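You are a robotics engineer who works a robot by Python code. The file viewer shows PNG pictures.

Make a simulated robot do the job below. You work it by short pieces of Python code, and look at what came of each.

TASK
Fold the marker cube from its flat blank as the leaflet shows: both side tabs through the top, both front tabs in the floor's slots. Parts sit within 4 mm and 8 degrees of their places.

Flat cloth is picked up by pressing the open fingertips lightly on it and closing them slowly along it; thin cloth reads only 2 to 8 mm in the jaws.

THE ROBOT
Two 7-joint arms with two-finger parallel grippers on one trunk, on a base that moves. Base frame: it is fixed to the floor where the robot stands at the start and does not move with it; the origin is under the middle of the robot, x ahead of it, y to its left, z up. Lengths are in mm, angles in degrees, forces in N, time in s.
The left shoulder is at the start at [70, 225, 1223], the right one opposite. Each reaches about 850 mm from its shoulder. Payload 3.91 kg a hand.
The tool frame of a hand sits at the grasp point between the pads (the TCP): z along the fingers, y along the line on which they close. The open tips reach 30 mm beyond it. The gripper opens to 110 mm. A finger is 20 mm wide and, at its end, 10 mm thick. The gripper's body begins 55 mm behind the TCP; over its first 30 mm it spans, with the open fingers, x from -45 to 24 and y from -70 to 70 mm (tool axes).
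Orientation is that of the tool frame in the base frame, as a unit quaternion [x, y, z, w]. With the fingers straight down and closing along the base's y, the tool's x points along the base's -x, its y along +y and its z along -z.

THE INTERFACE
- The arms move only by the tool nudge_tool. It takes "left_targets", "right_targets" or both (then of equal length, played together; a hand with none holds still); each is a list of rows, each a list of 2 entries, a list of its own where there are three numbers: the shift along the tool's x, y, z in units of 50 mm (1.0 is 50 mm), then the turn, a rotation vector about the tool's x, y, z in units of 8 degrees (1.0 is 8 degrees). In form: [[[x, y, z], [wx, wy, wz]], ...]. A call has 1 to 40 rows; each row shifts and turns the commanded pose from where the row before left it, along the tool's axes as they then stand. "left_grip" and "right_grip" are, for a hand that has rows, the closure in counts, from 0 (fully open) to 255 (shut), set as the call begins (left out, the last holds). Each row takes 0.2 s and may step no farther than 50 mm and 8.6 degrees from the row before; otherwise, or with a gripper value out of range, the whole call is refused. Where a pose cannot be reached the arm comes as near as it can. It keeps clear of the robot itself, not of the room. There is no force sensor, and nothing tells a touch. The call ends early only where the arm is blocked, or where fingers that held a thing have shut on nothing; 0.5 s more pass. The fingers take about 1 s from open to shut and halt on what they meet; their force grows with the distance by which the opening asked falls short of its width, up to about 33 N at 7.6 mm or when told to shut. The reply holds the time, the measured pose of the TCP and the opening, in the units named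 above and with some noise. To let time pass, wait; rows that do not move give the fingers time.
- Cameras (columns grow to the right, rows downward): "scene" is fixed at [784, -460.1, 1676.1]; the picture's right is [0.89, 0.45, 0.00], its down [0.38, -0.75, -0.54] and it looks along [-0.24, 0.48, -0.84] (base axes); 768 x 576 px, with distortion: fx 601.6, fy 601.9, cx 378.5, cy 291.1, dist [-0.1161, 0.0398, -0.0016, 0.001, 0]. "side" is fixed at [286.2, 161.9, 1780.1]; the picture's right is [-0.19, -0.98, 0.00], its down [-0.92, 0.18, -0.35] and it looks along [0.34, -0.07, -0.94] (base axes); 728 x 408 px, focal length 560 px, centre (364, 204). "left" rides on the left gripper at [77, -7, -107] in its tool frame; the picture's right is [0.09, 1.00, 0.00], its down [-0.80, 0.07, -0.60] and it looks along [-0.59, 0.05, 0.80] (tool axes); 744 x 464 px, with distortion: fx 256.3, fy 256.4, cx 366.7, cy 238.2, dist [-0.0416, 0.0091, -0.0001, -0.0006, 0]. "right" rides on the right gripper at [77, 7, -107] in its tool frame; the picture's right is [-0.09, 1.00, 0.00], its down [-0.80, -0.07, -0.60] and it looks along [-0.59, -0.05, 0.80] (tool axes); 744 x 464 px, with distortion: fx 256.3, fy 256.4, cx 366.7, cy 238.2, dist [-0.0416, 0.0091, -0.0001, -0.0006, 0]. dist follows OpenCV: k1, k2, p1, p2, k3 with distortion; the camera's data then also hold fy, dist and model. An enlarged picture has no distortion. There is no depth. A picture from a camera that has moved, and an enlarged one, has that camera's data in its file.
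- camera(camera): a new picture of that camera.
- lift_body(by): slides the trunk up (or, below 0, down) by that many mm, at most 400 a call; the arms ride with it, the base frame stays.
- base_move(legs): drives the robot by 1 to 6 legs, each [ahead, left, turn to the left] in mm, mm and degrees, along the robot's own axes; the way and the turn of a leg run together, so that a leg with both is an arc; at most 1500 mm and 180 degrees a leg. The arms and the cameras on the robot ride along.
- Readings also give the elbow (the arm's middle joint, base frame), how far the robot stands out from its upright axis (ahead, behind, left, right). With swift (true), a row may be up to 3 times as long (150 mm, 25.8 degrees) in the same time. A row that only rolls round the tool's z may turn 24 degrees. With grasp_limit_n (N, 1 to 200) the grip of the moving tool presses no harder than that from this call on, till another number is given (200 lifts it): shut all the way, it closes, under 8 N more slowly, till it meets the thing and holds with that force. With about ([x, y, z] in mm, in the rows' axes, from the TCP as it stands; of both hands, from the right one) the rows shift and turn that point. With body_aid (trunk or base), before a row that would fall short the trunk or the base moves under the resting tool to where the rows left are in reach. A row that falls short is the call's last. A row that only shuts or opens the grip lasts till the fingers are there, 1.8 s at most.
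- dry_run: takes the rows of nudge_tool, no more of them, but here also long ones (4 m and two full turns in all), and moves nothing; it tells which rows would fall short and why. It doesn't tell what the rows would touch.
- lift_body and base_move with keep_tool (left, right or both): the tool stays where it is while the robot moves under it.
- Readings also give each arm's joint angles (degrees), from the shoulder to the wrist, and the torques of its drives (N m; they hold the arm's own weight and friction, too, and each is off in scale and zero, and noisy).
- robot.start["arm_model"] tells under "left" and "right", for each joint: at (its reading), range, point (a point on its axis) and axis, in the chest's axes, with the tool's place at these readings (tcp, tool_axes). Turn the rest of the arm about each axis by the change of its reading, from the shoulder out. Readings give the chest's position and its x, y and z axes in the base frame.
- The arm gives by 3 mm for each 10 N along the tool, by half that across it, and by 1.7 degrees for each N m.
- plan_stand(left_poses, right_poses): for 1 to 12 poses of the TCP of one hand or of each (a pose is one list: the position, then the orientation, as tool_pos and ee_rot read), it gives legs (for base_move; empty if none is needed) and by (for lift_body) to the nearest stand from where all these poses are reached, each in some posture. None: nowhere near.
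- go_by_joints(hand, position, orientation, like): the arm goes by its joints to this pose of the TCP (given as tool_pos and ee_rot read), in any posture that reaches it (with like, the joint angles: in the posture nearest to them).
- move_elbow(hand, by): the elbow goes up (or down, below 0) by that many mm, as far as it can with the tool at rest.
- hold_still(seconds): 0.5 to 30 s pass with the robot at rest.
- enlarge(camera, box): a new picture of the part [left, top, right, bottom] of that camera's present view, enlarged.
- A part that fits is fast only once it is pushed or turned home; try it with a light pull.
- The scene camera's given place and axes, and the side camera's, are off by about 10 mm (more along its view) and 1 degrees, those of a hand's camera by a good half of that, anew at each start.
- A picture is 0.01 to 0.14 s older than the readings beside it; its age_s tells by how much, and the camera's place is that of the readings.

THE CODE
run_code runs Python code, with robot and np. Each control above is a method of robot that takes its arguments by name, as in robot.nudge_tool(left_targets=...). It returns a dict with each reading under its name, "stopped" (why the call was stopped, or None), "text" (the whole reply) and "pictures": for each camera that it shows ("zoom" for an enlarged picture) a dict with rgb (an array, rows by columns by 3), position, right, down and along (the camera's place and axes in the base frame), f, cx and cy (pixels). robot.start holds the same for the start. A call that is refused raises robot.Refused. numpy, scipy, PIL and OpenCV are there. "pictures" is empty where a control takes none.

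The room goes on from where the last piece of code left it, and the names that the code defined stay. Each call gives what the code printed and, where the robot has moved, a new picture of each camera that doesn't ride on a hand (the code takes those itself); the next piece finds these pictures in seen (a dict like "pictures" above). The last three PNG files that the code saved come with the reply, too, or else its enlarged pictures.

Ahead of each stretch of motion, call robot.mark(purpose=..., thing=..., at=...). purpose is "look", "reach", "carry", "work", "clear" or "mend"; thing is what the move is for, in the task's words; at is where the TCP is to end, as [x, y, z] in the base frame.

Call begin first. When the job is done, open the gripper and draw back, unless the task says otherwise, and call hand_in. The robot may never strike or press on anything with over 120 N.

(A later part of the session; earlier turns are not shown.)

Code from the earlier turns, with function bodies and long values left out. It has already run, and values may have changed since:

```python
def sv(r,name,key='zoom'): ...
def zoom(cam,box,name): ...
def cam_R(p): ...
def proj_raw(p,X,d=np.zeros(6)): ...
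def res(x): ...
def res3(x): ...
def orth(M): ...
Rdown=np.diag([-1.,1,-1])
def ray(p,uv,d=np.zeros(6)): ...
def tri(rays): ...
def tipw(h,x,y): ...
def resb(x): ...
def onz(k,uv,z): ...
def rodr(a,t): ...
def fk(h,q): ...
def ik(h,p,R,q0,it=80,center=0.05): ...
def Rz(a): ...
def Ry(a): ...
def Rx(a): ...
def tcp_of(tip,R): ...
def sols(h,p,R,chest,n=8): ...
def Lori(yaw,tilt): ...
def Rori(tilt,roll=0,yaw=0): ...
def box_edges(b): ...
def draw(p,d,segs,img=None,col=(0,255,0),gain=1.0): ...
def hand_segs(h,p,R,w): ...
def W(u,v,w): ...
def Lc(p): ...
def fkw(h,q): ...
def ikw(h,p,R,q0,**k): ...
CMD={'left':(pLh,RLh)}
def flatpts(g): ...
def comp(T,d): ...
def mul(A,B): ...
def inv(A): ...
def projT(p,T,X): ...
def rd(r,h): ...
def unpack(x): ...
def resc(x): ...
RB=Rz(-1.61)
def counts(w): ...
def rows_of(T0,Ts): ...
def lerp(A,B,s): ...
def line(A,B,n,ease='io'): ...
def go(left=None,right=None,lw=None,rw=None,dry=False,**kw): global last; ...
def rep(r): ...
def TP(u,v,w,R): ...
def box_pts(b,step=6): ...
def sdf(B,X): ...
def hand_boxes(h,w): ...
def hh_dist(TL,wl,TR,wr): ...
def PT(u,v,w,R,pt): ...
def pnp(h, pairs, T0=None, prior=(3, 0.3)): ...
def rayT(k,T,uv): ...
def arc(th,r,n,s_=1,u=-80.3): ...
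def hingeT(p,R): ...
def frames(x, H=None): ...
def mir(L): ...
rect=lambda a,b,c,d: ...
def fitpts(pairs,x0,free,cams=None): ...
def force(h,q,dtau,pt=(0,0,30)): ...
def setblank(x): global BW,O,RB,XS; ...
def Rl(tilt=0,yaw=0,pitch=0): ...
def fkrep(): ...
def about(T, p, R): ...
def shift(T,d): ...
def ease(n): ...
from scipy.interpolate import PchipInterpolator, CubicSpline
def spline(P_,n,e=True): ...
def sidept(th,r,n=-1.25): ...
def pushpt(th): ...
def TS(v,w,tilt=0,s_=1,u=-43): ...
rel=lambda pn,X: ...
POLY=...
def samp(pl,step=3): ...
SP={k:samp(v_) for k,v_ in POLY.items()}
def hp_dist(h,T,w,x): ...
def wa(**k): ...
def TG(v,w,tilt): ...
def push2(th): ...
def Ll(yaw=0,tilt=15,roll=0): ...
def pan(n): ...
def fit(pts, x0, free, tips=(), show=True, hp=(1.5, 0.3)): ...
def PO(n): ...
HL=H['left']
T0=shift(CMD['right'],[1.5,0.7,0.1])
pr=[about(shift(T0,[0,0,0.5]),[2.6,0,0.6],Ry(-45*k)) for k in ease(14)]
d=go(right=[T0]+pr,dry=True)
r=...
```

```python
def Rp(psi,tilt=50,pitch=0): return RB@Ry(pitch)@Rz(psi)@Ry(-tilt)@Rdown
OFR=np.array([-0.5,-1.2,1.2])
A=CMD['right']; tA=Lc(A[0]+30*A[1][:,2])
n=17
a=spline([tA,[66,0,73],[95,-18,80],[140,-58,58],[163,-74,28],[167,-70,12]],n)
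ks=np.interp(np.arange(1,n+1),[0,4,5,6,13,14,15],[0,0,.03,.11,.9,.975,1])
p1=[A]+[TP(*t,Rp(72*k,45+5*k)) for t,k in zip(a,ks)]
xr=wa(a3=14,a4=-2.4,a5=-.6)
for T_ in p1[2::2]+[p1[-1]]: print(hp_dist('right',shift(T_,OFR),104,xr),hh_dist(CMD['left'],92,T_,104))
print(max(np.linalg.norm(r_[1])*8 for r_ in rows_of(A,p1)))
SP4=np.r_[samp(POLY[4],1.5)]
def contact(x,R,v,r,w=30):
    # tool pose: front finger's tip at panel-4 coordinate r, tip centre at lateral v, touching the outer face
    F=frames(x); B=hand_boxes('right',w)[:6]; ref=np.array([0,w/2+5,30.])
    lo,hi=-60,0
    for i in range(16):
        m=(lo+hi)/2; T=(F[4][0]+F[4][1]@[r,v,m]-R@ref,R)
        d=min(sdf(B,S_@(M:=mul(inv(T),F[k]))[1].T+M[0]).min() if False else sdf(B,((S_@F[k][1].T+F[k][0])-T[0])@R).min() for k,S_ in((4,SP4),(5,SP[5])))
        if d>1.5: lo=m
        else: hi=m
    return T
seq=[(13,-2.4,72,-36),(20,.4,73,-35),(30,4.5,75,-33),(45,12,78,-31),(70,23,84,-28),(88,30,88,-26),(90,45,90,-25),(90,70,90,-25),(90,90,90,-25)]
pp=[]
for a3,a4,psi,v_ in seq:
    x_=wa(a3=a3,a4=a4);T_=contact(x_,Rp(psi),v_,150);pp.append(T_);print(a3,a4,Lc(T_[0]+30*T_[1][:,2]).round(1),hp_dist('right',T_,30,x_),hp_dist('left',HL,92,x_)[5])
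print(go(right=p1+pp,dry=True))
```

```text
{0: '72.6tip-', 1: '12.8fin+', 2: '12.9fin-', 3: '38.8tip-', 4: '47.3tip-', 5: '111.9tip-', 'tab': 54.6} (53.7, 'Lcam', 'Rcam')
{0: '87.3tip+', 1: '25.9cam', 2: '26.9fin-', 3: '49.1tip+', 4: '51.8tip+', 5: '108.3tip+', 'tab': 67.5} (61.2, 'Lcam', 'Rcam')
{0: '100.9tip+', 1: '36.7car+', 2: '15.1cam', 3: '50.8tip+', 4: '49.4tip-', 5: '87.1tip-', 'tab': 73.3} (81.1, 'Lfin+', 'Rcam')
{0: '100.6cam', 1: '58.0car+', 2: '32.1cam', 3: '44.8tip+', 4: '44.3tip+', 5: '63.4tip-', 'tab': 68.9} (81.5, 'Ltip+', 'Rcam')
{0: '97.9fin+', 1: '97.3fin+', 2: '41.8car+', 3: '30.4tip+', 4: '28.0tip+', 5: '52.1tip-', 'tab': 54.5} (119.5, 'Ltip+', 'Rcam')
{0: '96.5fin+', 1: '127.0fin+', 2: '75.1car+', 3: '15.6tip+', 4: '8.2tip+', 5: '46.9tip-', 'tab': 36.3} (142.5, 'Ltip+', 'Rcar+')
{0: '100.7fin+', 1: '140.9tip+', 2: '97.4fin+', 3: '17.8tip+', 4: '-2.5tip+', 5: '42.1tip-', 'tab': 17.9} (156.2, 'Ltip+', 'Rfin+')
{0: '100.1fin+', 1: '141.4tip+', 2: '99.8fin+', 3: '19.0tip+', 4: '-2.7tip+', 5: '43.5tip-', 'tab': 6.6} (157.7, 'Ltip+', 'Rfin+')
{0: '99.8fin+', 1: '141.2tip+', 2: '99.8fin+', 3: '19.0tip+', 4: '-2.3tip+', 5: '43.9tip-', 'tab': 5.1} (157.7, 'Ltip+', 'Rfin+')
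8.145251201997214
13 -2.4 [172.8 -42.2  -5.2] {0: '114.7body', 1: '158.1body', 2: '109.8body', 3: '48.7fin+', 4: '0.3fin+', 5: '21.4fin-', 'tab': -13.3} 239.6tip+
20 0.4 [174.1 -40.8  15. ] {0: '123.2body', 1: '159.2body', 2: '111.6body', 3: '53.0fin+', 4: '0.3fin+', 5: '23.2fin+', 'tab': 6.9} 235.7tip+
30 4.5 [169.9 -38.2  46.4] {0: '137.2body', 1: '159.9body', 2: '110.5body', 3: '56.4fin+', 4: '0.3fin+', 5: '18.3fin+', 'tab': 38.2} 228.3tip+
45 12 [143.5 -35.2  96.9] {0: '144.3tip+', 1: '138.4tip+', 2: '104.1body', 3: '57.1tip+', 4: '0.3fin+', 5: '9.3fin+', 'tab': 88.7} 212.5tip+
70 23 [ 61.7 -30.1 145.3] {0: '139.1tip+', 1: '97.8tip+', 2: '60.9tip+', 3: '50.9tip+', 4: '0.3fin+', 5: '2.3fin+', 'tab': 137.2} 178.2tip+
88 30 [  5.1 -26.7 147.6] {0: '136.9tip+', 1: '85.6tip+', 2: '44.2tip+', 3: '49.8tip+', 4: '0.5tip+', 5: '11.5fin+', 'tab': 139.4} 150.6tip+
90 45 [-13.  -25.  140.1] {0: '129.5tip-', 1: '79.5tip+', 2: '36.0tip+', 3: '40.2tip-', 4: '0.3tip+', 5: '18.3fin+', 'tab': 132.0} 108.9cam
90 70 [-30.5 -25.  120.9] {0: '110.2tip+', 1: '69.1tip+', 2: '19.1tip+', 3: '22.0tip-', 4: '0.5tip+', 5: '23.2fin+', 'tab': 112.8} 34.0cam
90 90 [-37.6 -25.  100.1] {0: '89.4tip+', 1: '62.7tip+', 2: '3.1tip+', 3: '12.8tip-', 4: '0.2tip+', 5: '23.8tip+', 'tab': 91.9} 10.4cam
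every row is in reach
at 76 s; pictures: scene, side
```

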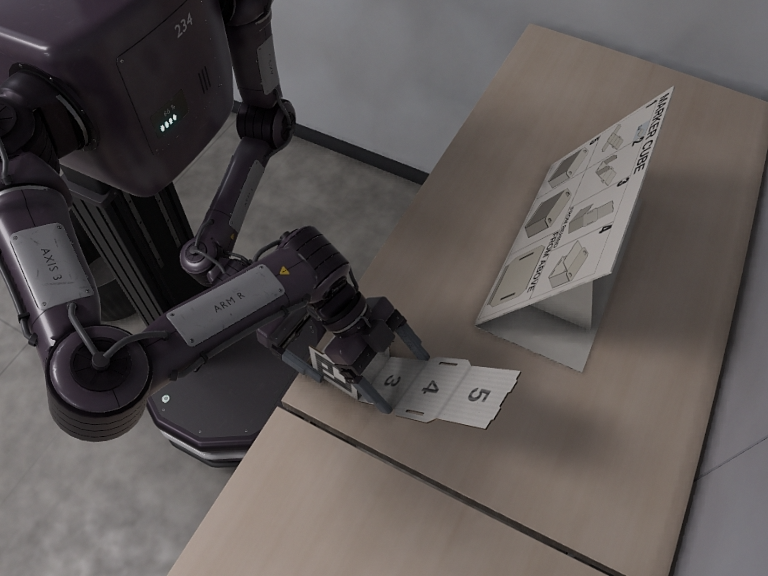

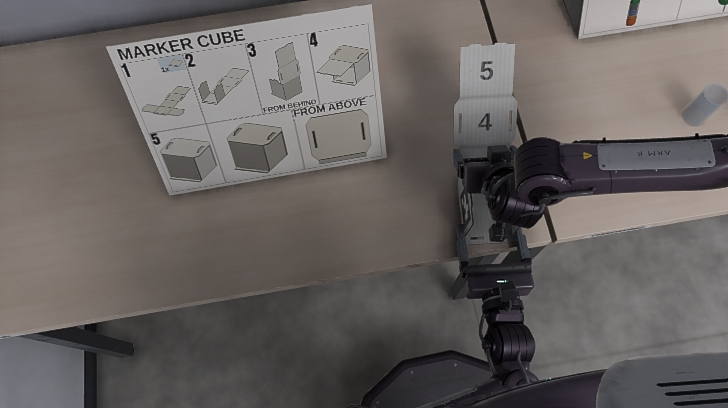

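```python
robot.mark(purpose='work',thing='fold the back (3) up',at=CMD['right'][0].round().tolist())
r=go(left=[CMD['left']],right=[CMD['right']],rw=99,grasp_limit_n=17); fkrep()
zoom('scene',[390,355,550,495],'s31');zoom('side',[400,45,600,170],'d31');zoom('left',[100,0,660,340],'l31')
```

```text
left tip [-62.4  -1.8   9.7] err [ 1.1 -1.6 -0.3] [-0.1  0.  -0.2] w 91.8 q [4.9, 0.8, -85.2, 76.4, 74.4, -8.2, -165.1] tau [3.06, -7.14, 1.2, 5.94, 0.56, 0.63, -0.13]
right tip [57.5 -0.  53.8] err [-0.3 -1.4 -0.1] [-0.   0.1  0. ] w 99.0 q [77.8, 35.4, -103.7, 109.1, -60.3, -60.2, 162.1] tau [10.87, 0.94, 10.33, 1.04, 0.22, -0.82, -0.02]
t 77.5 chest [137.5, -1.2, 1223.4]
left fk [-65.   -0.5  10.7] cmd [-63.7  -0.3  10. ]
right fk [56.1  0.3 54.7] cmd [57.7  1.4 54. ]
s31 3.98 times; it has an f, cx and cy of its own (576, 768, 3) 2393.8 12.2 -254.7
d31 3.26 times; it has an f, cx and cy of its own (408, 728, 3) 1829.4 -79.9 519.0
l31 1.27 times; it has an f, cx and cy of its own (462, 744, 3) 324.4 353.2 316.7
at 77 s; pictures: scene, side, s31.png, d31.png, l31.png
```

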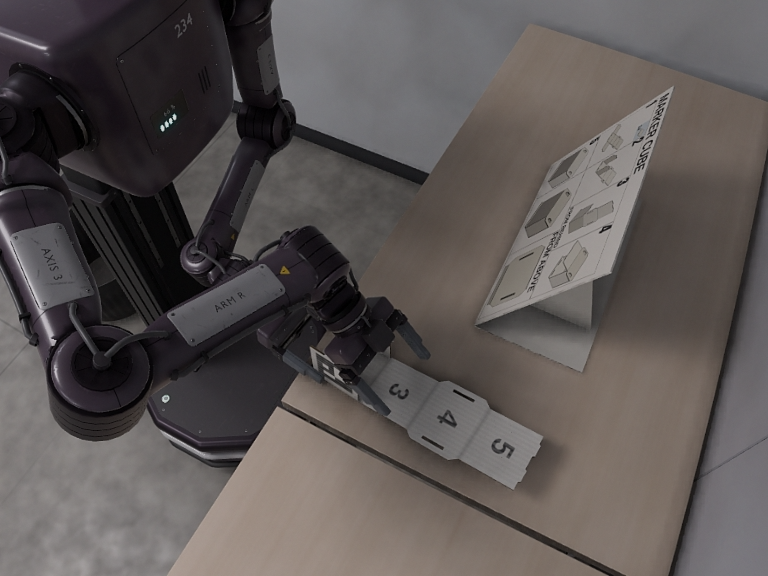

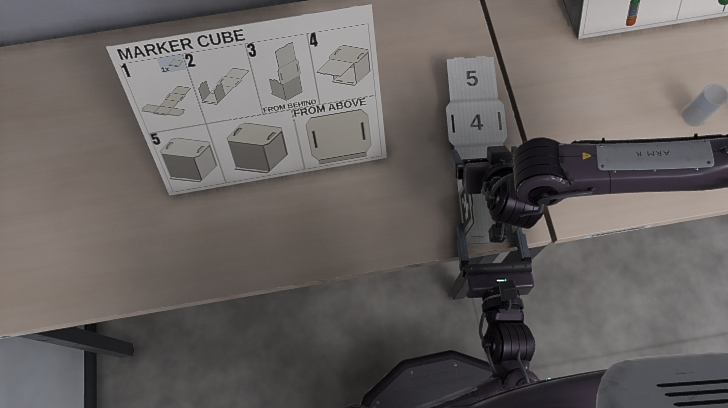

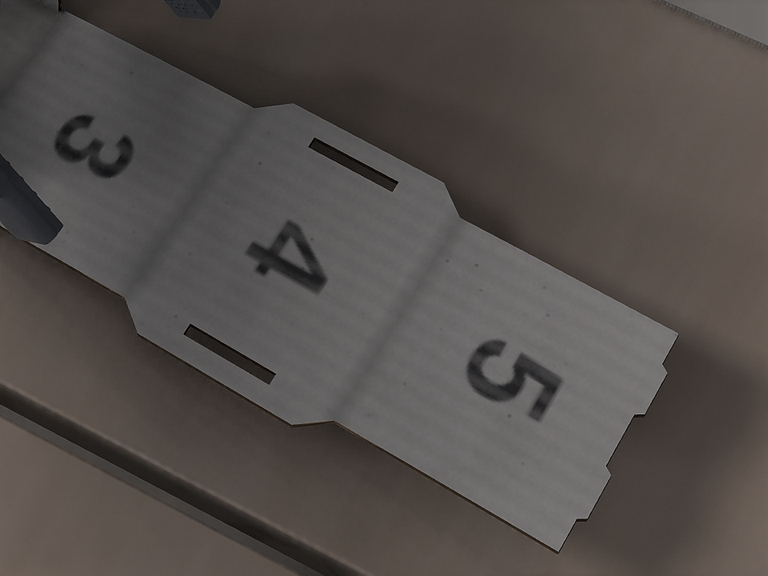

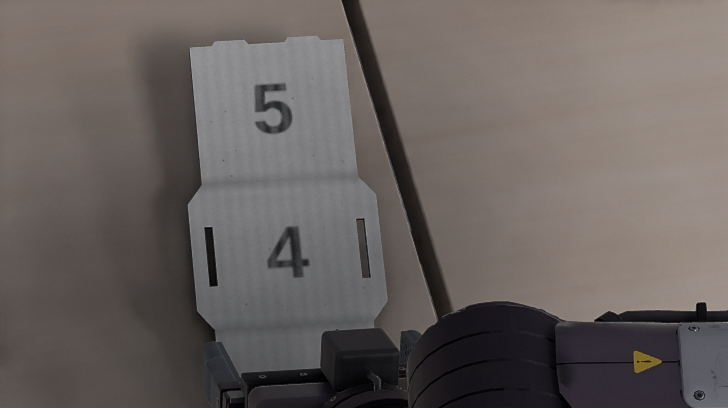

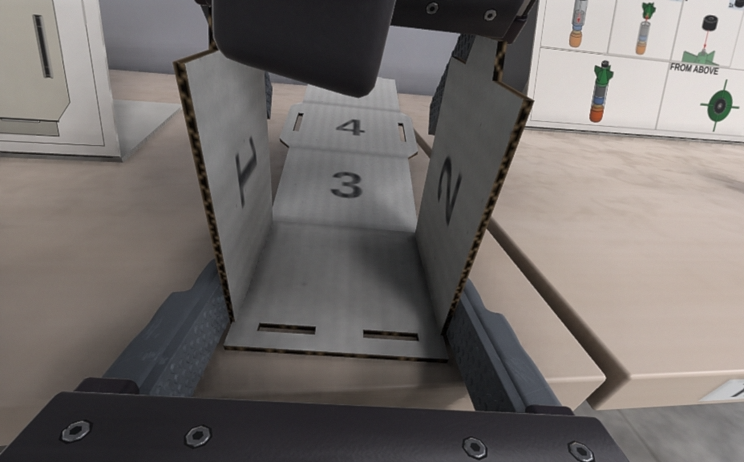

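```python
x_,H,C=fit({'s31':{'E1':(679,334),'E2':(557,551),'H451':(459,217),'H452':(332,420),'W1a':(293,103),'W1b':(444,183),'W2a':(137,333),'W2b':(293,424),'S1ao':(314,137),'S1bo':(399,182),'S2ai':(191,324),'S2bi':(277,374),'H341':(253,107),'H342':(125,296)},'d31':{'E1':(190,48),'E2':(344,39),'H451':(201,186),'H452':(358,177),'W1b':(188,204),'W2b':(376,194),'W1a':(197,310),'W2a':(387,299)}},wa(a3=13),[0,1,5,8,9,10])
zoom('left',[200,0,400,125],'l32');zoom('left',[400,20,600,145],'l33');zoom('left',[260,200,490,320],'l34')
```

```text
x [-0.05  2.88  0.    0.    0.   -6.6  90.   90.15 12.34 -3.99  0.77]
sd [0.14 0.4  0.1  0.38 0.82 0.8 ]
res [-1.4  0.   0.8 -0.2  0.1  1.   2.1 -0.4  0.3  0.1 -0.1  0.3  0.8 -0.4
 -1.   0.9  0.7 -0.1 -0.7 -0.2 -0.7 -0.6 -1.5 -0.4  1.1  0.7 -0.  -0.2
 -0.2 -0.3 -1.3 -0.1  1.3 -0.8 -0.5 -0.8 -0.2  0.6 -0.2 -0.2  0.5  0.7
  0.9  0.8]
left true tip [-63.71  -0.28  10.  ] true-cmd [-0.  0.  0.] [0. 0. 0.]
right true tip [57.68  1.4  53.99] true-cmd [ 0. -0.  0.] [0. 0. 0.]
l32 3.46 times; it has an f, cx and cy of its own (462, 744, 3) 885.7 611.7 856.2
l33 3.43 times; it has an f, cx and cy of its own (462, 744, 3) 878.3 -104.8 782.9
l34 3.19 times; it has an f, cx and cy of its own (462, 744, 3) 818.6 344.2 160.0
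at 77 s; pictures: l32.png, l33.png, l34.png
```

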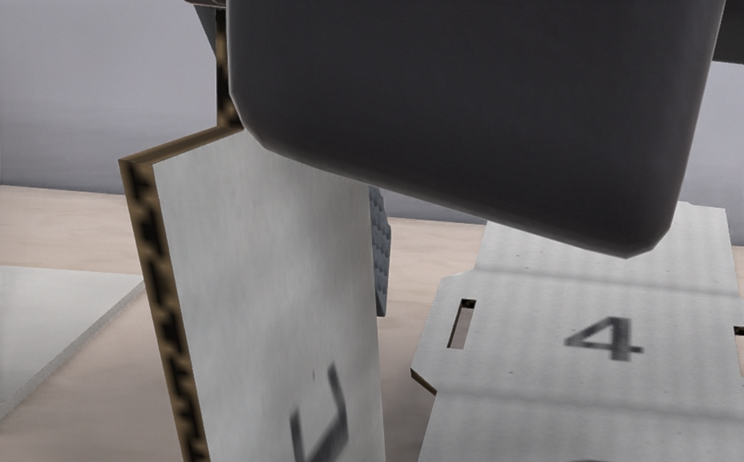

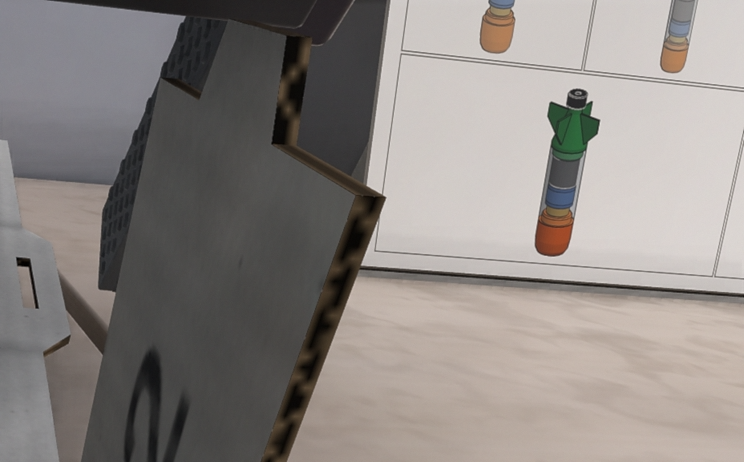

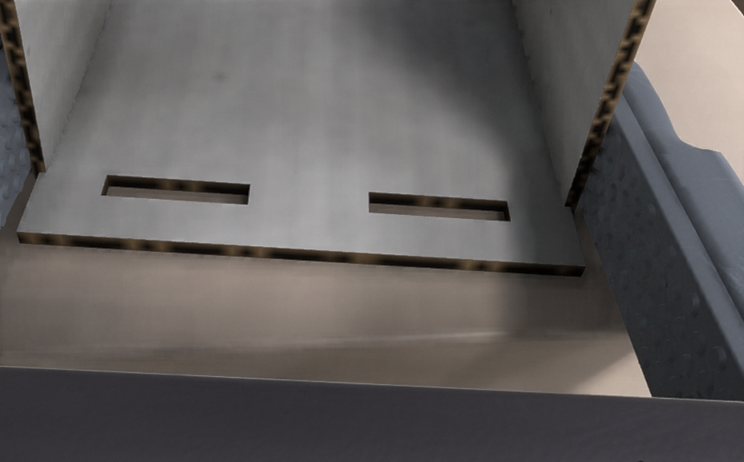

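```python
x_[6:8]=91.4; setblank(x_)
A=CMD['right']; tA=Lc(A[0]+30*A[1][:,2])
n=19
a=spline([tA,[66,0,73],[95,-18,80],[142,-58,60],[168,-74,30],[174,-68,11.5],[177,-54,9.6]],n)
ks=np.interp(np.arange(1,n+1),[0,4,5,6,13,14,15],[0,0,.03,.11,.9,.975,1])
p1=[TP(*t,Rp(72*k,45+5*k)) for t,k in zip(a,ks)]
for i,T_ in enumerate(p1):
    if i%2==0: print(hp_dist('right',shift(T_,OFR),max(30,99-20*i),XS))
d=go(right=p1,dry=True);print(d)
```

```text
{0: '67.0tip-', 1: '8.2body', 2: '7.5fin-', 3: '35.4tip-', 4: '46.8tip-', 5: '115.8tip-', 'tab': 49.2}
{0: '77.9tip+', 1: '16.2fin+', 2: '16.2fin-', 3: '45.5tip+', 4: '52.1tip+', 5: '115.4tip+', 'tab': 60.6}
{0: '92.6tip+', 1: '30.8body', 2: '24.6cam', 3: '51.9tip-', 4: '53.0tip-', 5: '107.2tip-', 'tab': 70.0}
{0: '100.4cam', 1: '47.8body', 2: '11.0cam', 3: '51.9tip+', 4: '50.0tip-', 5: '84.6tip-', 'tab': 73.4}
{0: '110.2cam', 1: '88.1body', 2: '35.6body', 3: '46.2tip+', 4: '39.0tip-', 5: '59.7tip-', 'tab': 66.0}
{0: '114.7body', 1: '132.4body', 2: '66.2body', 3: '43.4tip+', 4: '24.4tip+', 5: '41.0tip-', 'tab': 52.0}
{0: '133.3body', 1: '167.7body', 2: '108.9body', 3: '53.7tip+', 4: '11.7tip+', 5: '29.9tip-', 'tab': 31.4}
{0: '137.9body', 1: '179.0body', 2: '121.3body', 3: '60.8fin+', 4: '4.7tip+', 5: '23.9tip+', 'tab': 8.5}
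{0: '132.2body', 1: '173.0body', 2: '119.7body', 3: '57.9fin+', 4: '2.2tip+', 5: '19.6tip+', 'tab': 3.0}
{0: '129.3body', 1: '168.8body', 2: '118.2body', 3: '56.2fin+', 4: '-1.7tip+', 5: '17.1tip-', 'tab': 2.7}
every row is in reach
at 77 s; pictures: scene, side
```

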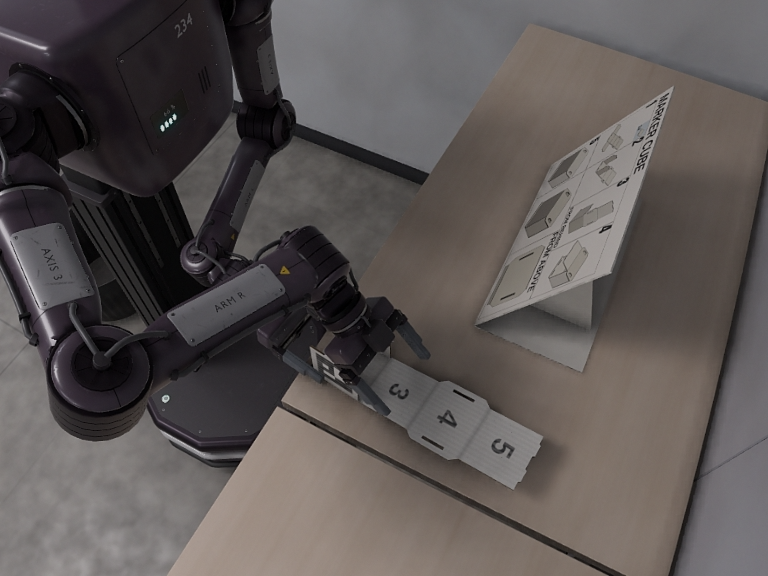

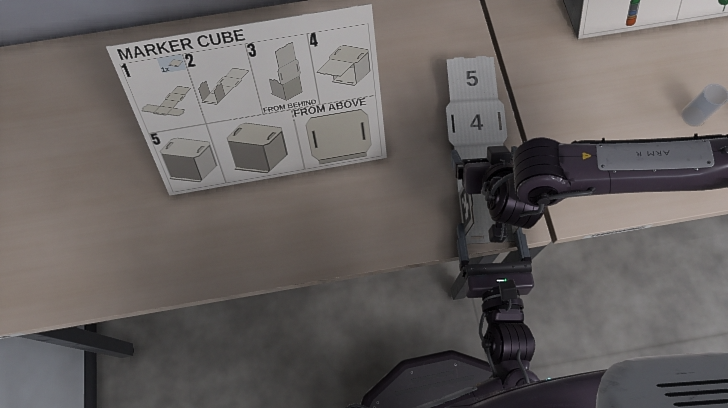

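```python
a=spline([tA,[66,0,75],[95,-16,87],[142,-58,64],[168,-76,31],[174,-71,11.8],[177,-58,9.6]],n)
p1=[TP(*t,Rp(72*k,45+5*k)) for t,k in zip(a,ks)]
print([hp_dist('right',shift(T_,OFR),30,XS)[2] for T_ in p1[3:10]],[hp_dist('right',shift(T_,OFR),30,XS)[4] for T_ in p1[11:]])
robot.mark(purpose='reach',thing='underside of the top panel (4)',at=p1[-1][0].round().tolist())
r=go(right=p1,rw=30); fkrep()
zoom('right',[170,110,570,360],'r35');zoom('side',[430,70,590,170],'d35');zoom('left',[320,60,480,160],'l35')
```

```text
['27.1fin-', '27.5cam', '20.6cam', '15.7cam', '31.3cam', '40.1body', '47.5body'] ['18.9tip+', '14.6tip+', '10.4tip+', '5.5tip+', '7.5tip+', '4.8tip+', '1.9tip+', '0.8tip+']
left tip [-63.   -0.7   9.6] err [ 1.3 -1.4 -0.4] [-0.2  0.   0.2] w 91.8 q [4.9, 0.9, -85.2, 76.6, 74.6, -8.2, -165.1] tau [2.72, -7.05, 0.77, 6.09, 0.34, 0.55, -0.17]
right tip [177.3 -58.3  10.1] err [ 0.2 -0.3  0.6] [-0.   0.2 -0.2] w 30.0 q [77.7, 44.0, -116.0, 63.0, -9.9, 34.5, 66.9] tau [13.19, 1.36, 9.83, -1.34, 1.6, 0.54, -0.06]
t 81.7 chest [137.1, -2.0, 1222.2]
left fk [-65.8   1.4  11.6] cmd [-64.5   0.4  10. ]
right fk [175.1 -59.1  10.9] cmd [177.  -58.    9.6]
r35 1.79 times; it has an f, cx and cy of its own (462, 744, 3) 458.7 365.0 236.7
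d35 4.08 times; it has an f, cx and cy of its own (408, 728, 3) 2286.8 -231.7 546.7
l35 4.43 times; it has an f, cx and cy of its own (462, 744, 3) 1135.3 219.4 809.5
at 82 s; pictures: scene, side, r35.png, d35.png, l35.png
```

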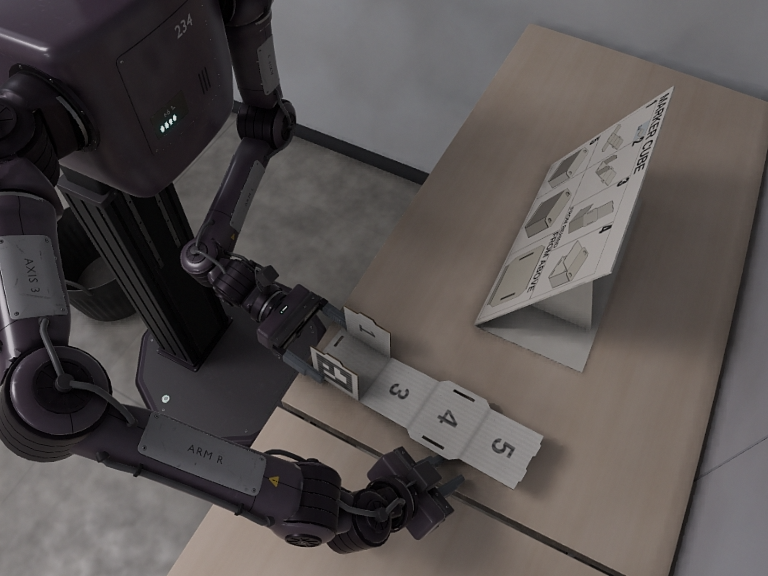

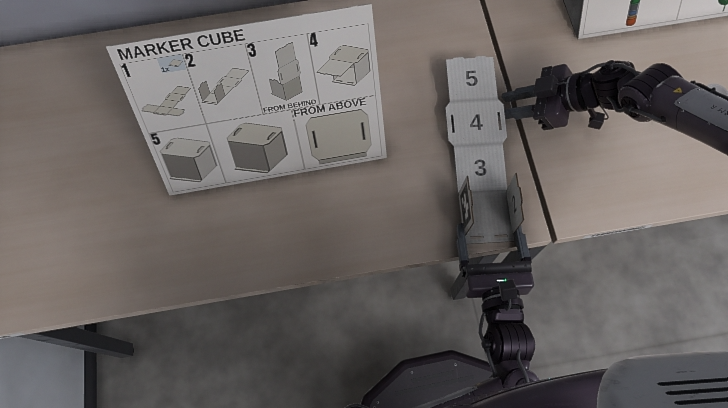

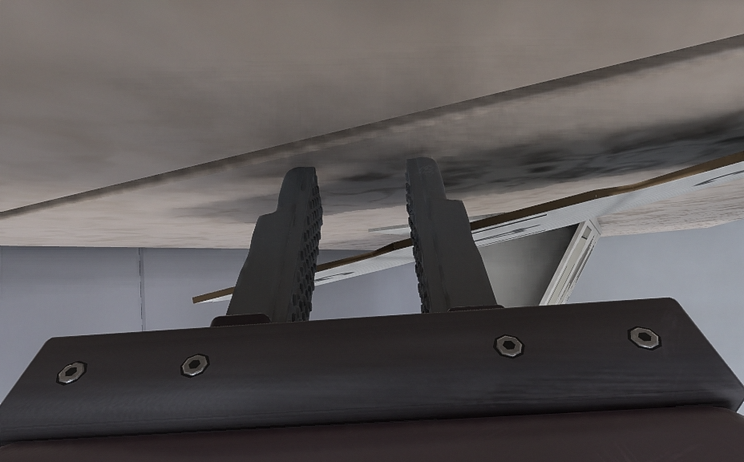

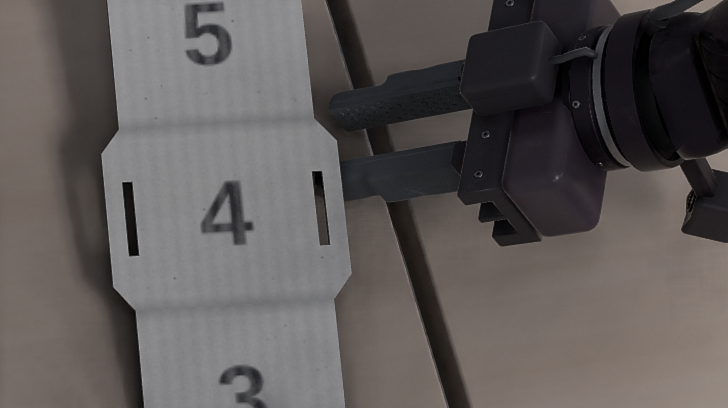

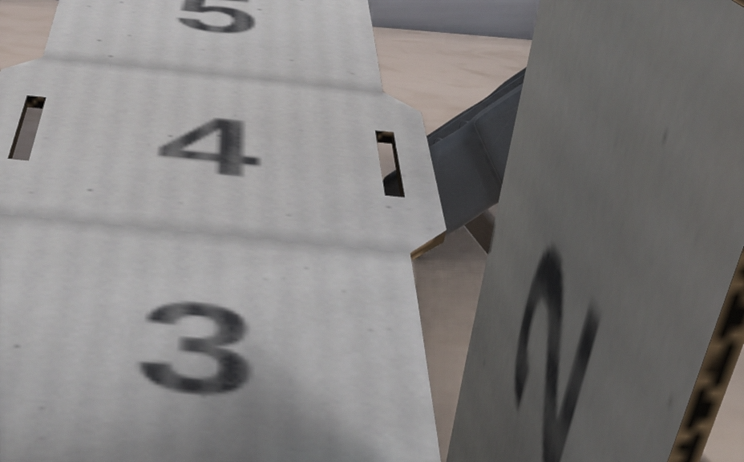

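```python
OFR=np.array([-1.2,-1.0,1.0])
key=np.array([(14,-2.5,72,-50,154),(17,-1,72.5,-48.5,151),(21,.6,73,-47.7,150),(30,4.5,76,-47.5,150),(45,12,81,-47.5,150),(70,23,88,-47.5,152),(87,29,90,-46.5,159),(90,38,90,-42,164),(90,50,90,-29,164),(90,64,90,-19,163)],float)
phi=key[:,0]+key[:,1]; arcl=np.r_[0,np.cumsum(np.hypot(np.diff(key[:,0])*2.6+np.diff(key[:,1])*1.3,np.diff(key[:,3])*1.5))]
K=PchipInterpolator(arcl/arcl[-1],key)(np.r_[0,ease(25)])
pp=[]
for a3,a4,psi,v_,r_ in K:
    x_=wa(a3=a3,a4=a4,a5=0);T_=contact(x_,Rp(psi),v_,r_,44);pp.append(shift(T_,-OFR));print(round(a3),round(a4),Lc(T_[0]+30*T_[1][:,2]).round(1),hp_dist('right',T_,44,x_))
print(go(right=pp,dry=True))
```

```text
14 -2 [180.1 -58.3  14.6] {0: '135.0body', 1: '173.4body', 2: '122.7body', 3: '54.4fin+', 4: '0.2tip+', 5: '20.7tip+', 'tab': 6.5}
14 -2 [179.7 -58.1  15.2] {0: '134.9body', 1: '173.1body', 2: '122.3body', 3: '54.1fin+', 4: '0.3tip+', 5: '21.2tip+', 'tab': 7.0}
15 -2 [178.4 -57.4  17.5] {0: '134.8body', 1: '171.7tip+', 2: '121.1body', 3: '53.2fin+', 4: '0.3tip+', 5: '22.2tip+', 'tab': 9.4}
17 -1 [176.9 -56.6  22.2] {0: '135.4body', 1: '169.9tip+', 2: '119.7body', 3: '52.5fin+', 4: '0.3tip+', 5: '23.0tip+', 'tab': 14.1}
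20 0 [176.7 -55.8  25.3] {0: '136.7body', 1: '169.4tip+', 2: '119.8body', 3: '53.3fin+', 4: '0.3fin+', 5: '24.3fin+', 'tab': 17.2}
23 1 [175.3 -55.3  34.9] {0: '139.1fin+', 1: '167.8tip+', 2: '119.8body', 3: '54.3fin+', 4: '0.2fin+', 5: '23.1fin+', 'tab': 26.8}
27 3 [170.5 -54.6  50.7] {0: '140.5fin+', 1: '163.1tip+', 2: '119.2body', 3: '54.7fin+', 4: '0.2tip+', 5: '20.6fin+', 'tab': 42.5}
31 5 [165.4 -53.9  64.3] {0: '141.4tip+', 1: '158.3tip+', 2: '119.5body', 3: '54.6tip+', 4: '0.2tip+', 5: '18.9fin+', 'tab': 56.2}
36 7 [158.2 -53.1  78.6] {0: '141.2tip+', 1: '151.7tip+', 2: '119.8body', 3: '53.5tip+', 4: '0.2tip+', 5: '17.6fin+', 'tab': 70.5}
41 10 [148.4 -52.3  93.4] {0: '140.9tip+', 1: '143.8tip+', 2: '112.0fin+', 3: '52.4tip+', 4: '0.2tip+', 5: '16.6fin+', 'tab': 85.2}
46 13 [135.6 -51.5 107.7] {0: '140.4tip+', 1: '135.4tip+', 2: '103.2fin+', 3: '51.4tip+', 4: '0.2tip+', 5: '15.5fin+', 'tab': 99.6}
52 15 [120.  -50.7 120.9] {0: '140.0tip+', 1: '127.2tip+', 2: '90.8tip+', 3: '50.8tip+', 4: '0.2tip+', 5: '14.4fin+', 'tab': 112.8}
58 18 [102.2 -49.8 132.2] {0: '139.6tip+', 1: '119.8tip+', 2: '78.5tip+', 3: '50.9tip+', 4: '0.3tip+', 5: '13.4fin+', 'tab': 124.1}
64 20 [ 82.6 -49.1 141. ] {0: '139.4tip+', 1: '113.6tip+', 2: '67.3tip+', 3: '51.6tip+', 4: '0.3tip+', 5: '12.3tip+', 'tab': 132.8}
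70 23 [ 63.6 -48.5 146.8] {0: '139.7tip+', 1: '109.9tip+', 2: '59.6tip+', 3: '53.0tip+', 4: '0.3tip+', 5: '11.3tip+', 'tab': 138.7}
76 25 [ 45.5 -47.9 151.4] {0: '141.5tip+', 1: '108.8tip+', 2: '56.8tip+', 3: '54.6tip+', 4: '0.4tip+', 5: '11.2tip+', 'tab': 143.2}
82 26 [ 27.2 -47.2 154.6] {0: '144.2tip+', 1: '107.2tip+', 2: '55.9tip+', 3: '56.5tip+', 4: '0.4tip+', 5: '11.2tip+', 'tab': 146.5}
87 29 [ 11.9 -46.5 156.1] {0: '145.6tip+', 1: '105.0tip+', 2: '52.0tip+', 3: '59.0tip+', 4: '0.3tip+', 5: '11.4tip+', 'tab': 148.0}
90 35 [ -4.2 -43.8 156. ] {0: '145.4tip+', 1: '102.2tip+', 2: '50.2tip+', 3: '58.4tip-', 4: '0.3tip+', 5: '11.4tip+', 'tab': 147.9}
90 42 [-12.4 -38.6 152.5] {0: '141.8tip+', 1: '96.0tip+', 2: '46.2tip+', 3: '53.1tip-', 4: '0.9tip+', 5: '12.1tip+', 'tab': 144.3}
90 47 [-18.4 -31.7 148. ] {0: '137.4tip+', 1: '87.9tip+', 2: '41.8tip+', 3: '48.1tip-', 4: '0.2tip+', 5: '12.5tip+', 'tab': 139.9}
90 53 [-23.3 -26.7 143.6] {0: '132.9tip+', 1: '81.2tip+', 2: '38.2tip+', 3: '43.6tip-', 4: '0.7tip+', 5: '12.7fin+', 'tab': 135.4}
90 57 [-27.2 -23.2 138.9] {0: '128.3tip+', 1: '75.5tip+', 2: '34.8tip+', 3: '39.0tip-', 4: '0.7tip+', 5: '12.0fin+', 'tab': 130.8}
90 61 [-29.8 -20.8 135.2] {0: '124.6tip+', 1: '71.4tip+', 2: '32.4tip+', 3: '35.3tip-', 4: '0.8tip+', 5: '12.4fin+', 'tab': 127.1}
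90 63 [-31.3 -19.4 132.8] {0: '122.1tip-', 1: '68.8tip+', 2: '30.9tip+', 3: '32.8tip-', 4: '0.6tip+', 5: '12.8fin+', 'tab': 124.7}
90 64 [-31.7 -19.  132. ] {0: '121.4tip+', 1: '67.9tip+', 2: '30.5tip+', 3: '32.1tip-', 4: '0.6tip+', 5: '13.1fin+', 'tab': 123.9}
every row is in reach
at 82 s; pictures: scene, side
```

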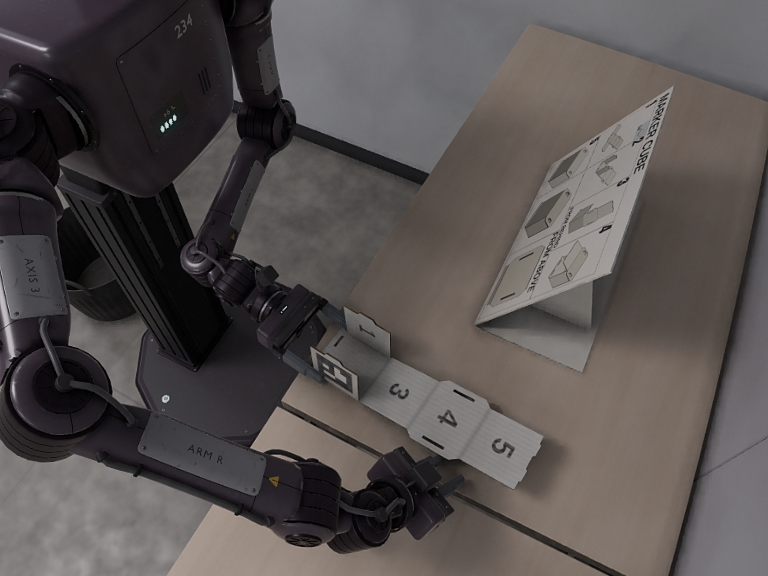

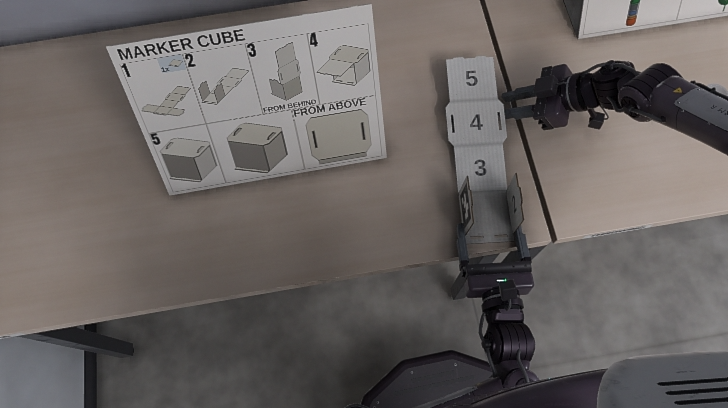

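```python
KI=PchipInterpolator(arcl/arcl[-1],key); sm=arcl[6]/arcl[-1]
pp=[shift(contact(wa(a3=a3,a4=a4,a5=0),Rp(psi),v_,r_,44),-OFR) for a3,a4,psi,v_,r_ in KI(sm*np.r_[0,ease(20)])]
robot.mark(purpose='work',thing='fold the back (3) up',at=pp[-1][0].round().tolist())
r=go(right=pp,rw=44); fkrep()
zoom('right',[120,20,620,340],'r36');zoom('side',[410,120,630,260],'d36');zoom('left',[100,0,660,340],'l36')
```

```text
left tip [-65.5   0.9  10.3] err [-1.   0.6  0. ] [-0.3 -0.5  0. ] w 91.8 q [4.9, 1.1, -85.4, 76.6, 74.7, -7.6, -164.9] tau [2.48, -6.52, 0.92, 6.27, 0.13, 0.23, -0.28]
right tip [ 13.1 -46.2 157.2] err [ 0.3 -0.8  2.1] [-0.  -0.1 -0. ] w 43.8 q [106.8, 68.6, -123.4, 106.4, -31.0, 33.6, 57.3] tau [9.52, -2.38, 10.98, 0.63, 1.3, 1.22, -0.02]
t 86.2 chest [138.3, -2.0, 1222.7]
left fk [-66.7   1.6  12.7] cmd [-64.5   0.4  10. ]
right fk [ 12.5 -45.4 158.6] cmd [ 12.7 -45.5 155.1]
r36 1.38 times; it has an f, cx and cy of its own (462, 744, 3) 353.6 366.1 315.6
d36 2.91 times; it has an f, cx and cy of its own (408, 728, 3) 1633.4 -90.6 244.8
l36 1.27 times; it has an f, cx and cy of its own (462, 744, 3) 324.4 353.2 316.7
at 86 s; pictures: scene, side, r36.png, d36.png, l36.png
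```

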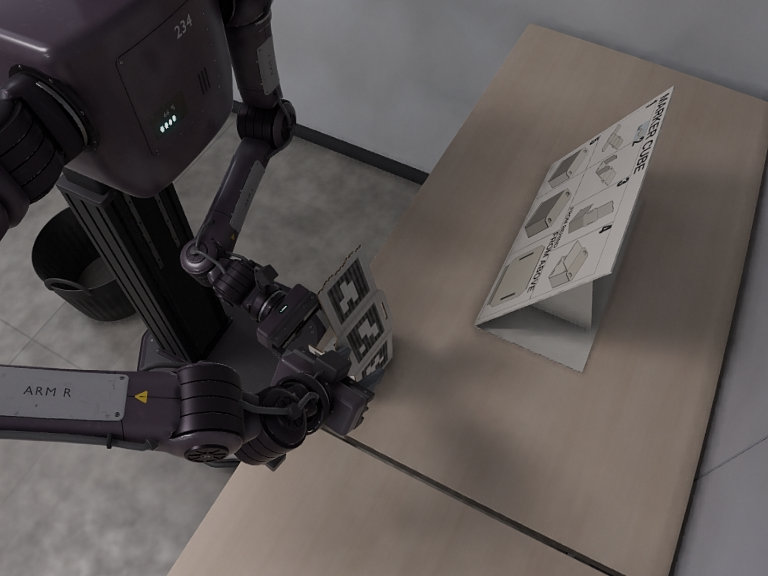

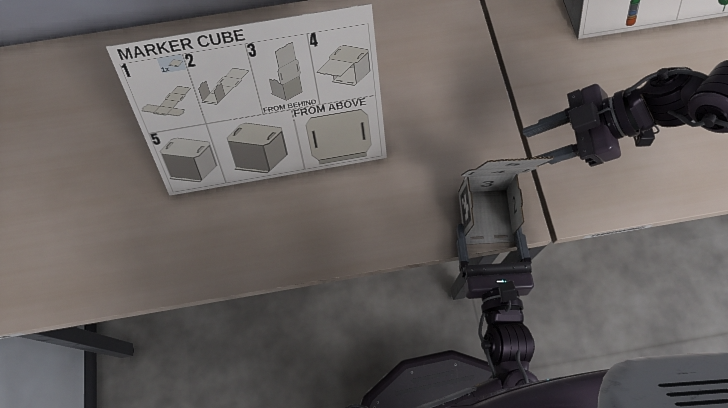

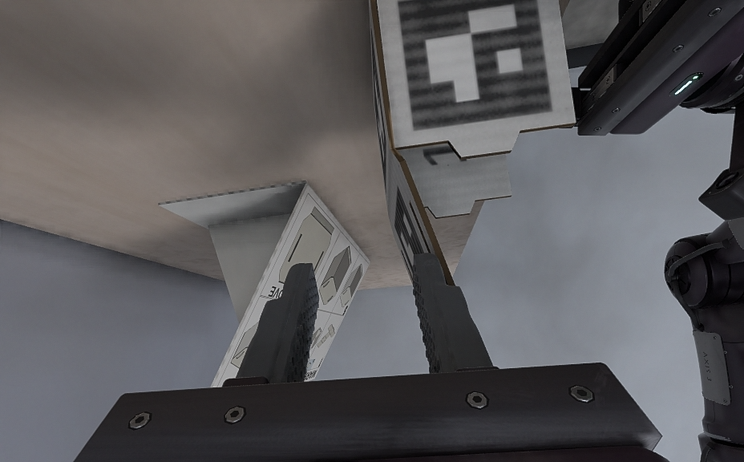

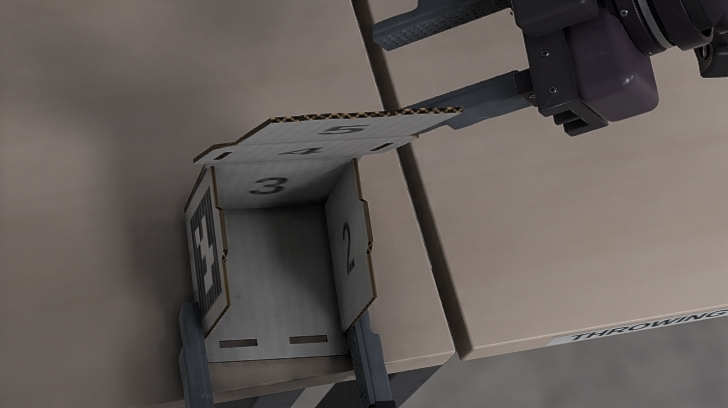

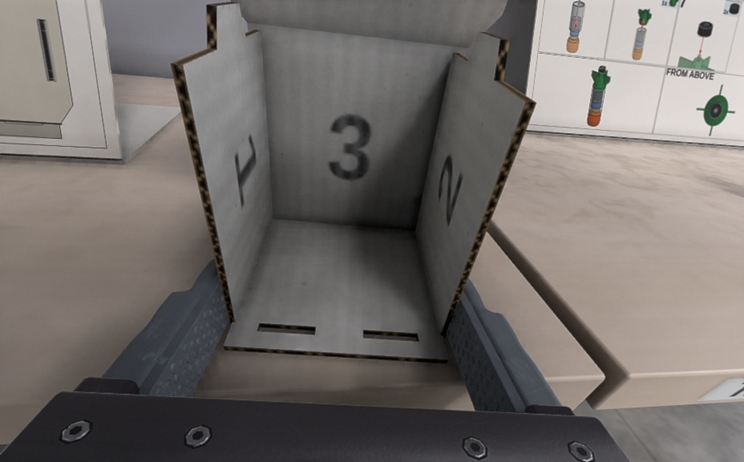

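```python
x_,H,C=fit({'l36':{'A1f':(182,63),'A1f-':(171,63),'A2f':(526,100),'A2f-':(536,102),'T1f':(216,5),'T2f':(501,39),'T1b':(239,3),'A1b':(259,31),'A2b':(456,53),'F1':(224,346),'F2':(448,358),'G1if':(315,334),'G2if':(362,337),'G1of':(257,331),'G2of':(419,340)},
'd36':{'G1of':(220,349),'G1if':(258,346),'G2if':(290,345),'G2of':(329,342),'A1f':(230,303),'A2f':(373,298),'E1':(271,123),'E2':(463,112),'W1a':(194,164),'A1b':(214,167),'A2b':(352,159)},
'r36':{'A2f-':(577,123),'T2f0-':(520,130),'T2f-':(511,150),'T2b-':(462,157),'T2b0-':(449,140),'T1f':(511,195),'T1f0':(507,163),'H342-':(393,151)}},wa(a3=89,a4=27,a5=0),[0,1,2,3,4,5,6,7,8,9,10])
F=frames(x_); print((H['right'][0]+H['right'][1]@[10,32,30]-F[4][0])@F[4][1])
zoom('right',[360,90,520,250],'r37')
```

```text
x [-1.33  3.49  2.13 -0.08 -2.2  -6.44 91.66 91.84 91.02  8.97  7.69]
sd [0.5  0.47 1.4  0.14 0.29 0.22 0.19 0.18 0.48 5.11 9.05]
res [  0.4   1.3  -1.   -0.5  -0.1   1.    1.   -0.3   0.4   0.5  -0.7  -0.2
  -0.7  -0.1   1.4  -0.4  -3.1  -0.4  -1.   -1.4   1.3   0.2  -0.1  -0.
   1.1   0.   -0.3  -0.7   0.3   0.6   0.1  -0.1   0.1   0.6   0.1  -0.3
  -0.9   0.4   1.1   2.5  -0.2  -1.    0.4   0.2  -1.1  -0.2  -0.5   0.3
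   0.1  -0.5  -0.1  -0.7  -0.2  -0.8   1.1  -0.1   1.1  -0.   -0.2  -0.2
   0.2  -0.1 -39.1  17.4 -29.2  36.3  -0.2  -0.3]
left true tip [-67.05   0.38  10.96] true-cmd [-2.58 -0.05  0.96] [-0.21 -0.22  0.03]
right true tip [ 13.84 -50.14 155.73] true-cmd [ 1.17 -4.64  0.64] [ 0.31 -0.2  -0.67]
[145.73487244 -56.5571079    3.49025023]
r37 2.81 times; it has an f, cx and cy of its own (462, 744, 3) 721.4 159.6 427.9
at 86 s; pictures: r37.png
```

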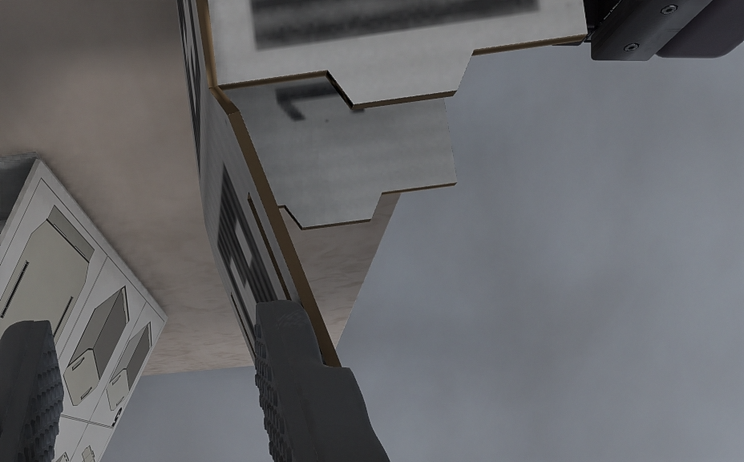

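```python
x_,H,C=fit({'l36':{'A1f':(182,63),'A1f-':(171,63),'A2f':(526,100),'A2f-':(536,102),'T1f':(216,5),'T2f':(501,39),'T1b':(239,3),'A1b':(259,31),'F1':(224,346),'F2':(448,358),'G1if':(315,334),'G2if':(362,337),'G1of':(257,331),'G2of':(419,340)},
'd36':{'G1of':(220,349),'G1if':(258,346),'G2if':(290,345),'G2of':(329,342),'A1f':(230,303),'A2f':(373,298),'E1':(271,123),'E2':(463,112),'W1a':(194,164),'A1b':(214,167),'A2b':(352,159)},
'r37':{'A2f-':(587,33),'T2f0-':(473,50),'T2f-':(456,90),'T2b-':(354,104),'T2b0-':(328,70),'A1f':(456,181),'T1f':(371,218),'T1b':(303,227),'H342-':(211,91),'W2a-':(229,114),'W2a':(239,111)}},wa(a3=89,a4=27,a5=0),[0,1,2,3,4,5,6,7,8,9,10])
F=frames(x_); print((H['right'][0]+H['right'][1]@[10,32,30]-F[4][0])@F[4][1])
```

```text
x [-1.33  3.36  2.1  -0.1  -2.24 -6.6  91.6  91.99 90.65 11.81  2.98]
sd [0.48 0.44 1.28 0.12 0.24 0.18 0.19 0.17 0.24 1.9  3.3 ]
res [ 0.4  1.2 -1.1 -0.5 -0.5  1.   0.6 -0.3  0.3  0.3 -1.2 -0.3 -0.8 -0.3
  1.2 -0.5 -0.9 -1.3  1.5  0.3  0.1  0.   1.3  0.1 -0.2 -0.6  0.5  0.6
  0.1 -0.3  0.1  0.6  0.1 -0.3 -0.9  0.6  0.9  2.4 -0.6 -0.7  0.5 -0.
 -0.9  0.  -0.2  0.1  0.3 -0.6 -0.  -0.5 -0.5  0.8  1.  -1.  -0.1 -0.3
 -0.3 -0.8 -0.3 -1.3  1.   1.2 -0.2  0.3 -0.3 -0.2 -0.7 -0.6 -0.2  2.2
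  1.8  1. ]
left true tip [-67.01   0.39  10.9 ] true-cmd [-2.54 -0.03  0.9 ] [-0.24 -0.25 -0.17]
right true tip [ 13.61 -48.69 155.5 ] true-cmd [ 0.94 -3.19  0.41] [0.05 0.03 0.07]
[145.79580447 -55.4032281    1.65490926]
at 86 s; pictures: none, as the robot has not moved
```

```python
x_[10]=0; setblank(x_); OFR=np.array([0,-2.3,1.0])
def cornerT(x,r,v,R,pt=(10,32,30),n=1.3):
    F=frames(x)[4]; return (F[0]+F[1]@[r,v,n]-R@np.array(pt,float),R)
key=np.array([(12.5,146,-55.4),(18,155,-54.5),(27,161,-53),(38,163,-48),(50,163,-36),(64,163,-25)],float)
al=np.r_[0,np.cumsum(np.linalg.norm(np.diff(key,axis=0)*[1.3,1,1],axis=1))]
K=PchipInterpolator(al/al[-1],key)(ease(14))
R90=CMD['right'][1]
pp=[shift(cornerT(wa(a4=a4),r_,v_,R90),-OFR) for a4,r_,v_ in K]
for T_,k in list(zip(pp,K))[::3]+[(pp[-1],K[-1])]: print(k.round(),Lc(T_[0]+30*T_[1][:,2]).round(1),hp_dist('right',shift(T_,OFR),44,wa(a4=k[0])),hp_dist('left',H['left'],92,wa(a4=k[0]))[5])
d=go(right=pp,dry=True);print(d)
if d.startswith('every'):
    robot.mark(purpose='work',thing='fold the top (4) over',at=pp[-1][0].round().tolist())
    r=go(right=pp); fkrep()
    zoom('right',[230,50,550,270],'r38');zoom('side',[430,160,600,270],'d38');zoom('left',[100,0,660,340],'l38')
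```

```text
[ 13. 147. -55.] [ 14.  -46.7 155.4] {0: '142.6tip+', 1: '106.1tip+', 2: '52.3tip+', 3: '53.8tip+', 4: '-0.6tip+', 5: '12.8tip+', 'tab': 148.3} 162.6tip+
[ 20. 157. -54.] [  3.2 -45.5 162.4] {0: '149.9tip+', 1: '108.4tip+', 2: '56.4tip+', 3: '62.3tip+', 4: '-0.4tip+', 5: '8.3tip+', 'tab': 155.3} 156.0cam
[ 38. 163. -48.] [-18.3 -39.1 155.9] {0: '142.5tip-', 1: '99.2tip+', 2: '48.7tip+', 3: '53.7tip-', 4: '0.1tip+', 5: '10.3tip+', 'tab': 148.8} 118.0cam
[ 54. 163. -33.] [-31.2 -24.  141.3] {0: '127.7tip-', 1: '78.6tip+', 2: '35.1tip+', 3: '38.6tip-', 4: '0.0tip+', 5: '12.7fin+', 'tab': 134.1} 75.6cam
[ 63. 163. -25.] [-36.9 -16.8 130.8] {0: '117.5tip-', 1: '66.6tip+', 2: '28.5tip+', 3: '28.2tip-', 4: '-0.8tip+', 5: '13.2fin+', 'tab': 123.7} 46.9cam
[ 64. 163. -25.] [-37.3 -16.3 130. ] {0: '116.7tip-', 1: '65.8tip+', 2: '28.0tip+', 3: '27.4tip-', 4: '-0.7tip+', 5: '13.4fin+', 'tab': 122.9} 44.8cam
every row is in reach
left tip [-64.    4.3  11.3] err [-0.3  4.   1.1] [-0.9 -0.2  0.7] w 91.5 q [4.8, 1.1, -85.0, 77.0, 75.0, -8.0, -164.7] tau [1.75, -7.83, -1.71, 5.41, -2.03, 0.02, -0.57]
right tip [-35.9 -19.7 131.7] err [ 1.  -3.4  1.7] [-0.3  0.   0.4] w 43.7 q [102.6, 70.9, -123.4, 115.7, -28.4, 24.8, 57.9] tau [7.35, -3.7, 10.17, 2.71, 2.64, 1.19, 0.21]
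t 89.4 chest [136.9, -2.1, 1221.3]
left fk [-64.1   4.6  13.6] cmd [-63.1   0.1  10. ]
right fk [-37.2 -19.2 132.6] cmd [-37.3 -16.3 130. ]
r38 2.03 times; it has an f, cx and cy of its own (462, 744, 3) 519.8 321.4 395.7
d38 3.71 times; it has an f, cx and cy of its own (408, 728, 3) 2078.9 -196.1 163.2
l38 1.27 times; it has an f, cx and cy of its own (462, 744, 3) 324.4 353.2 316.7
at 89 s; pictures: scene, side, r38.png, d38.png, l38.png
```

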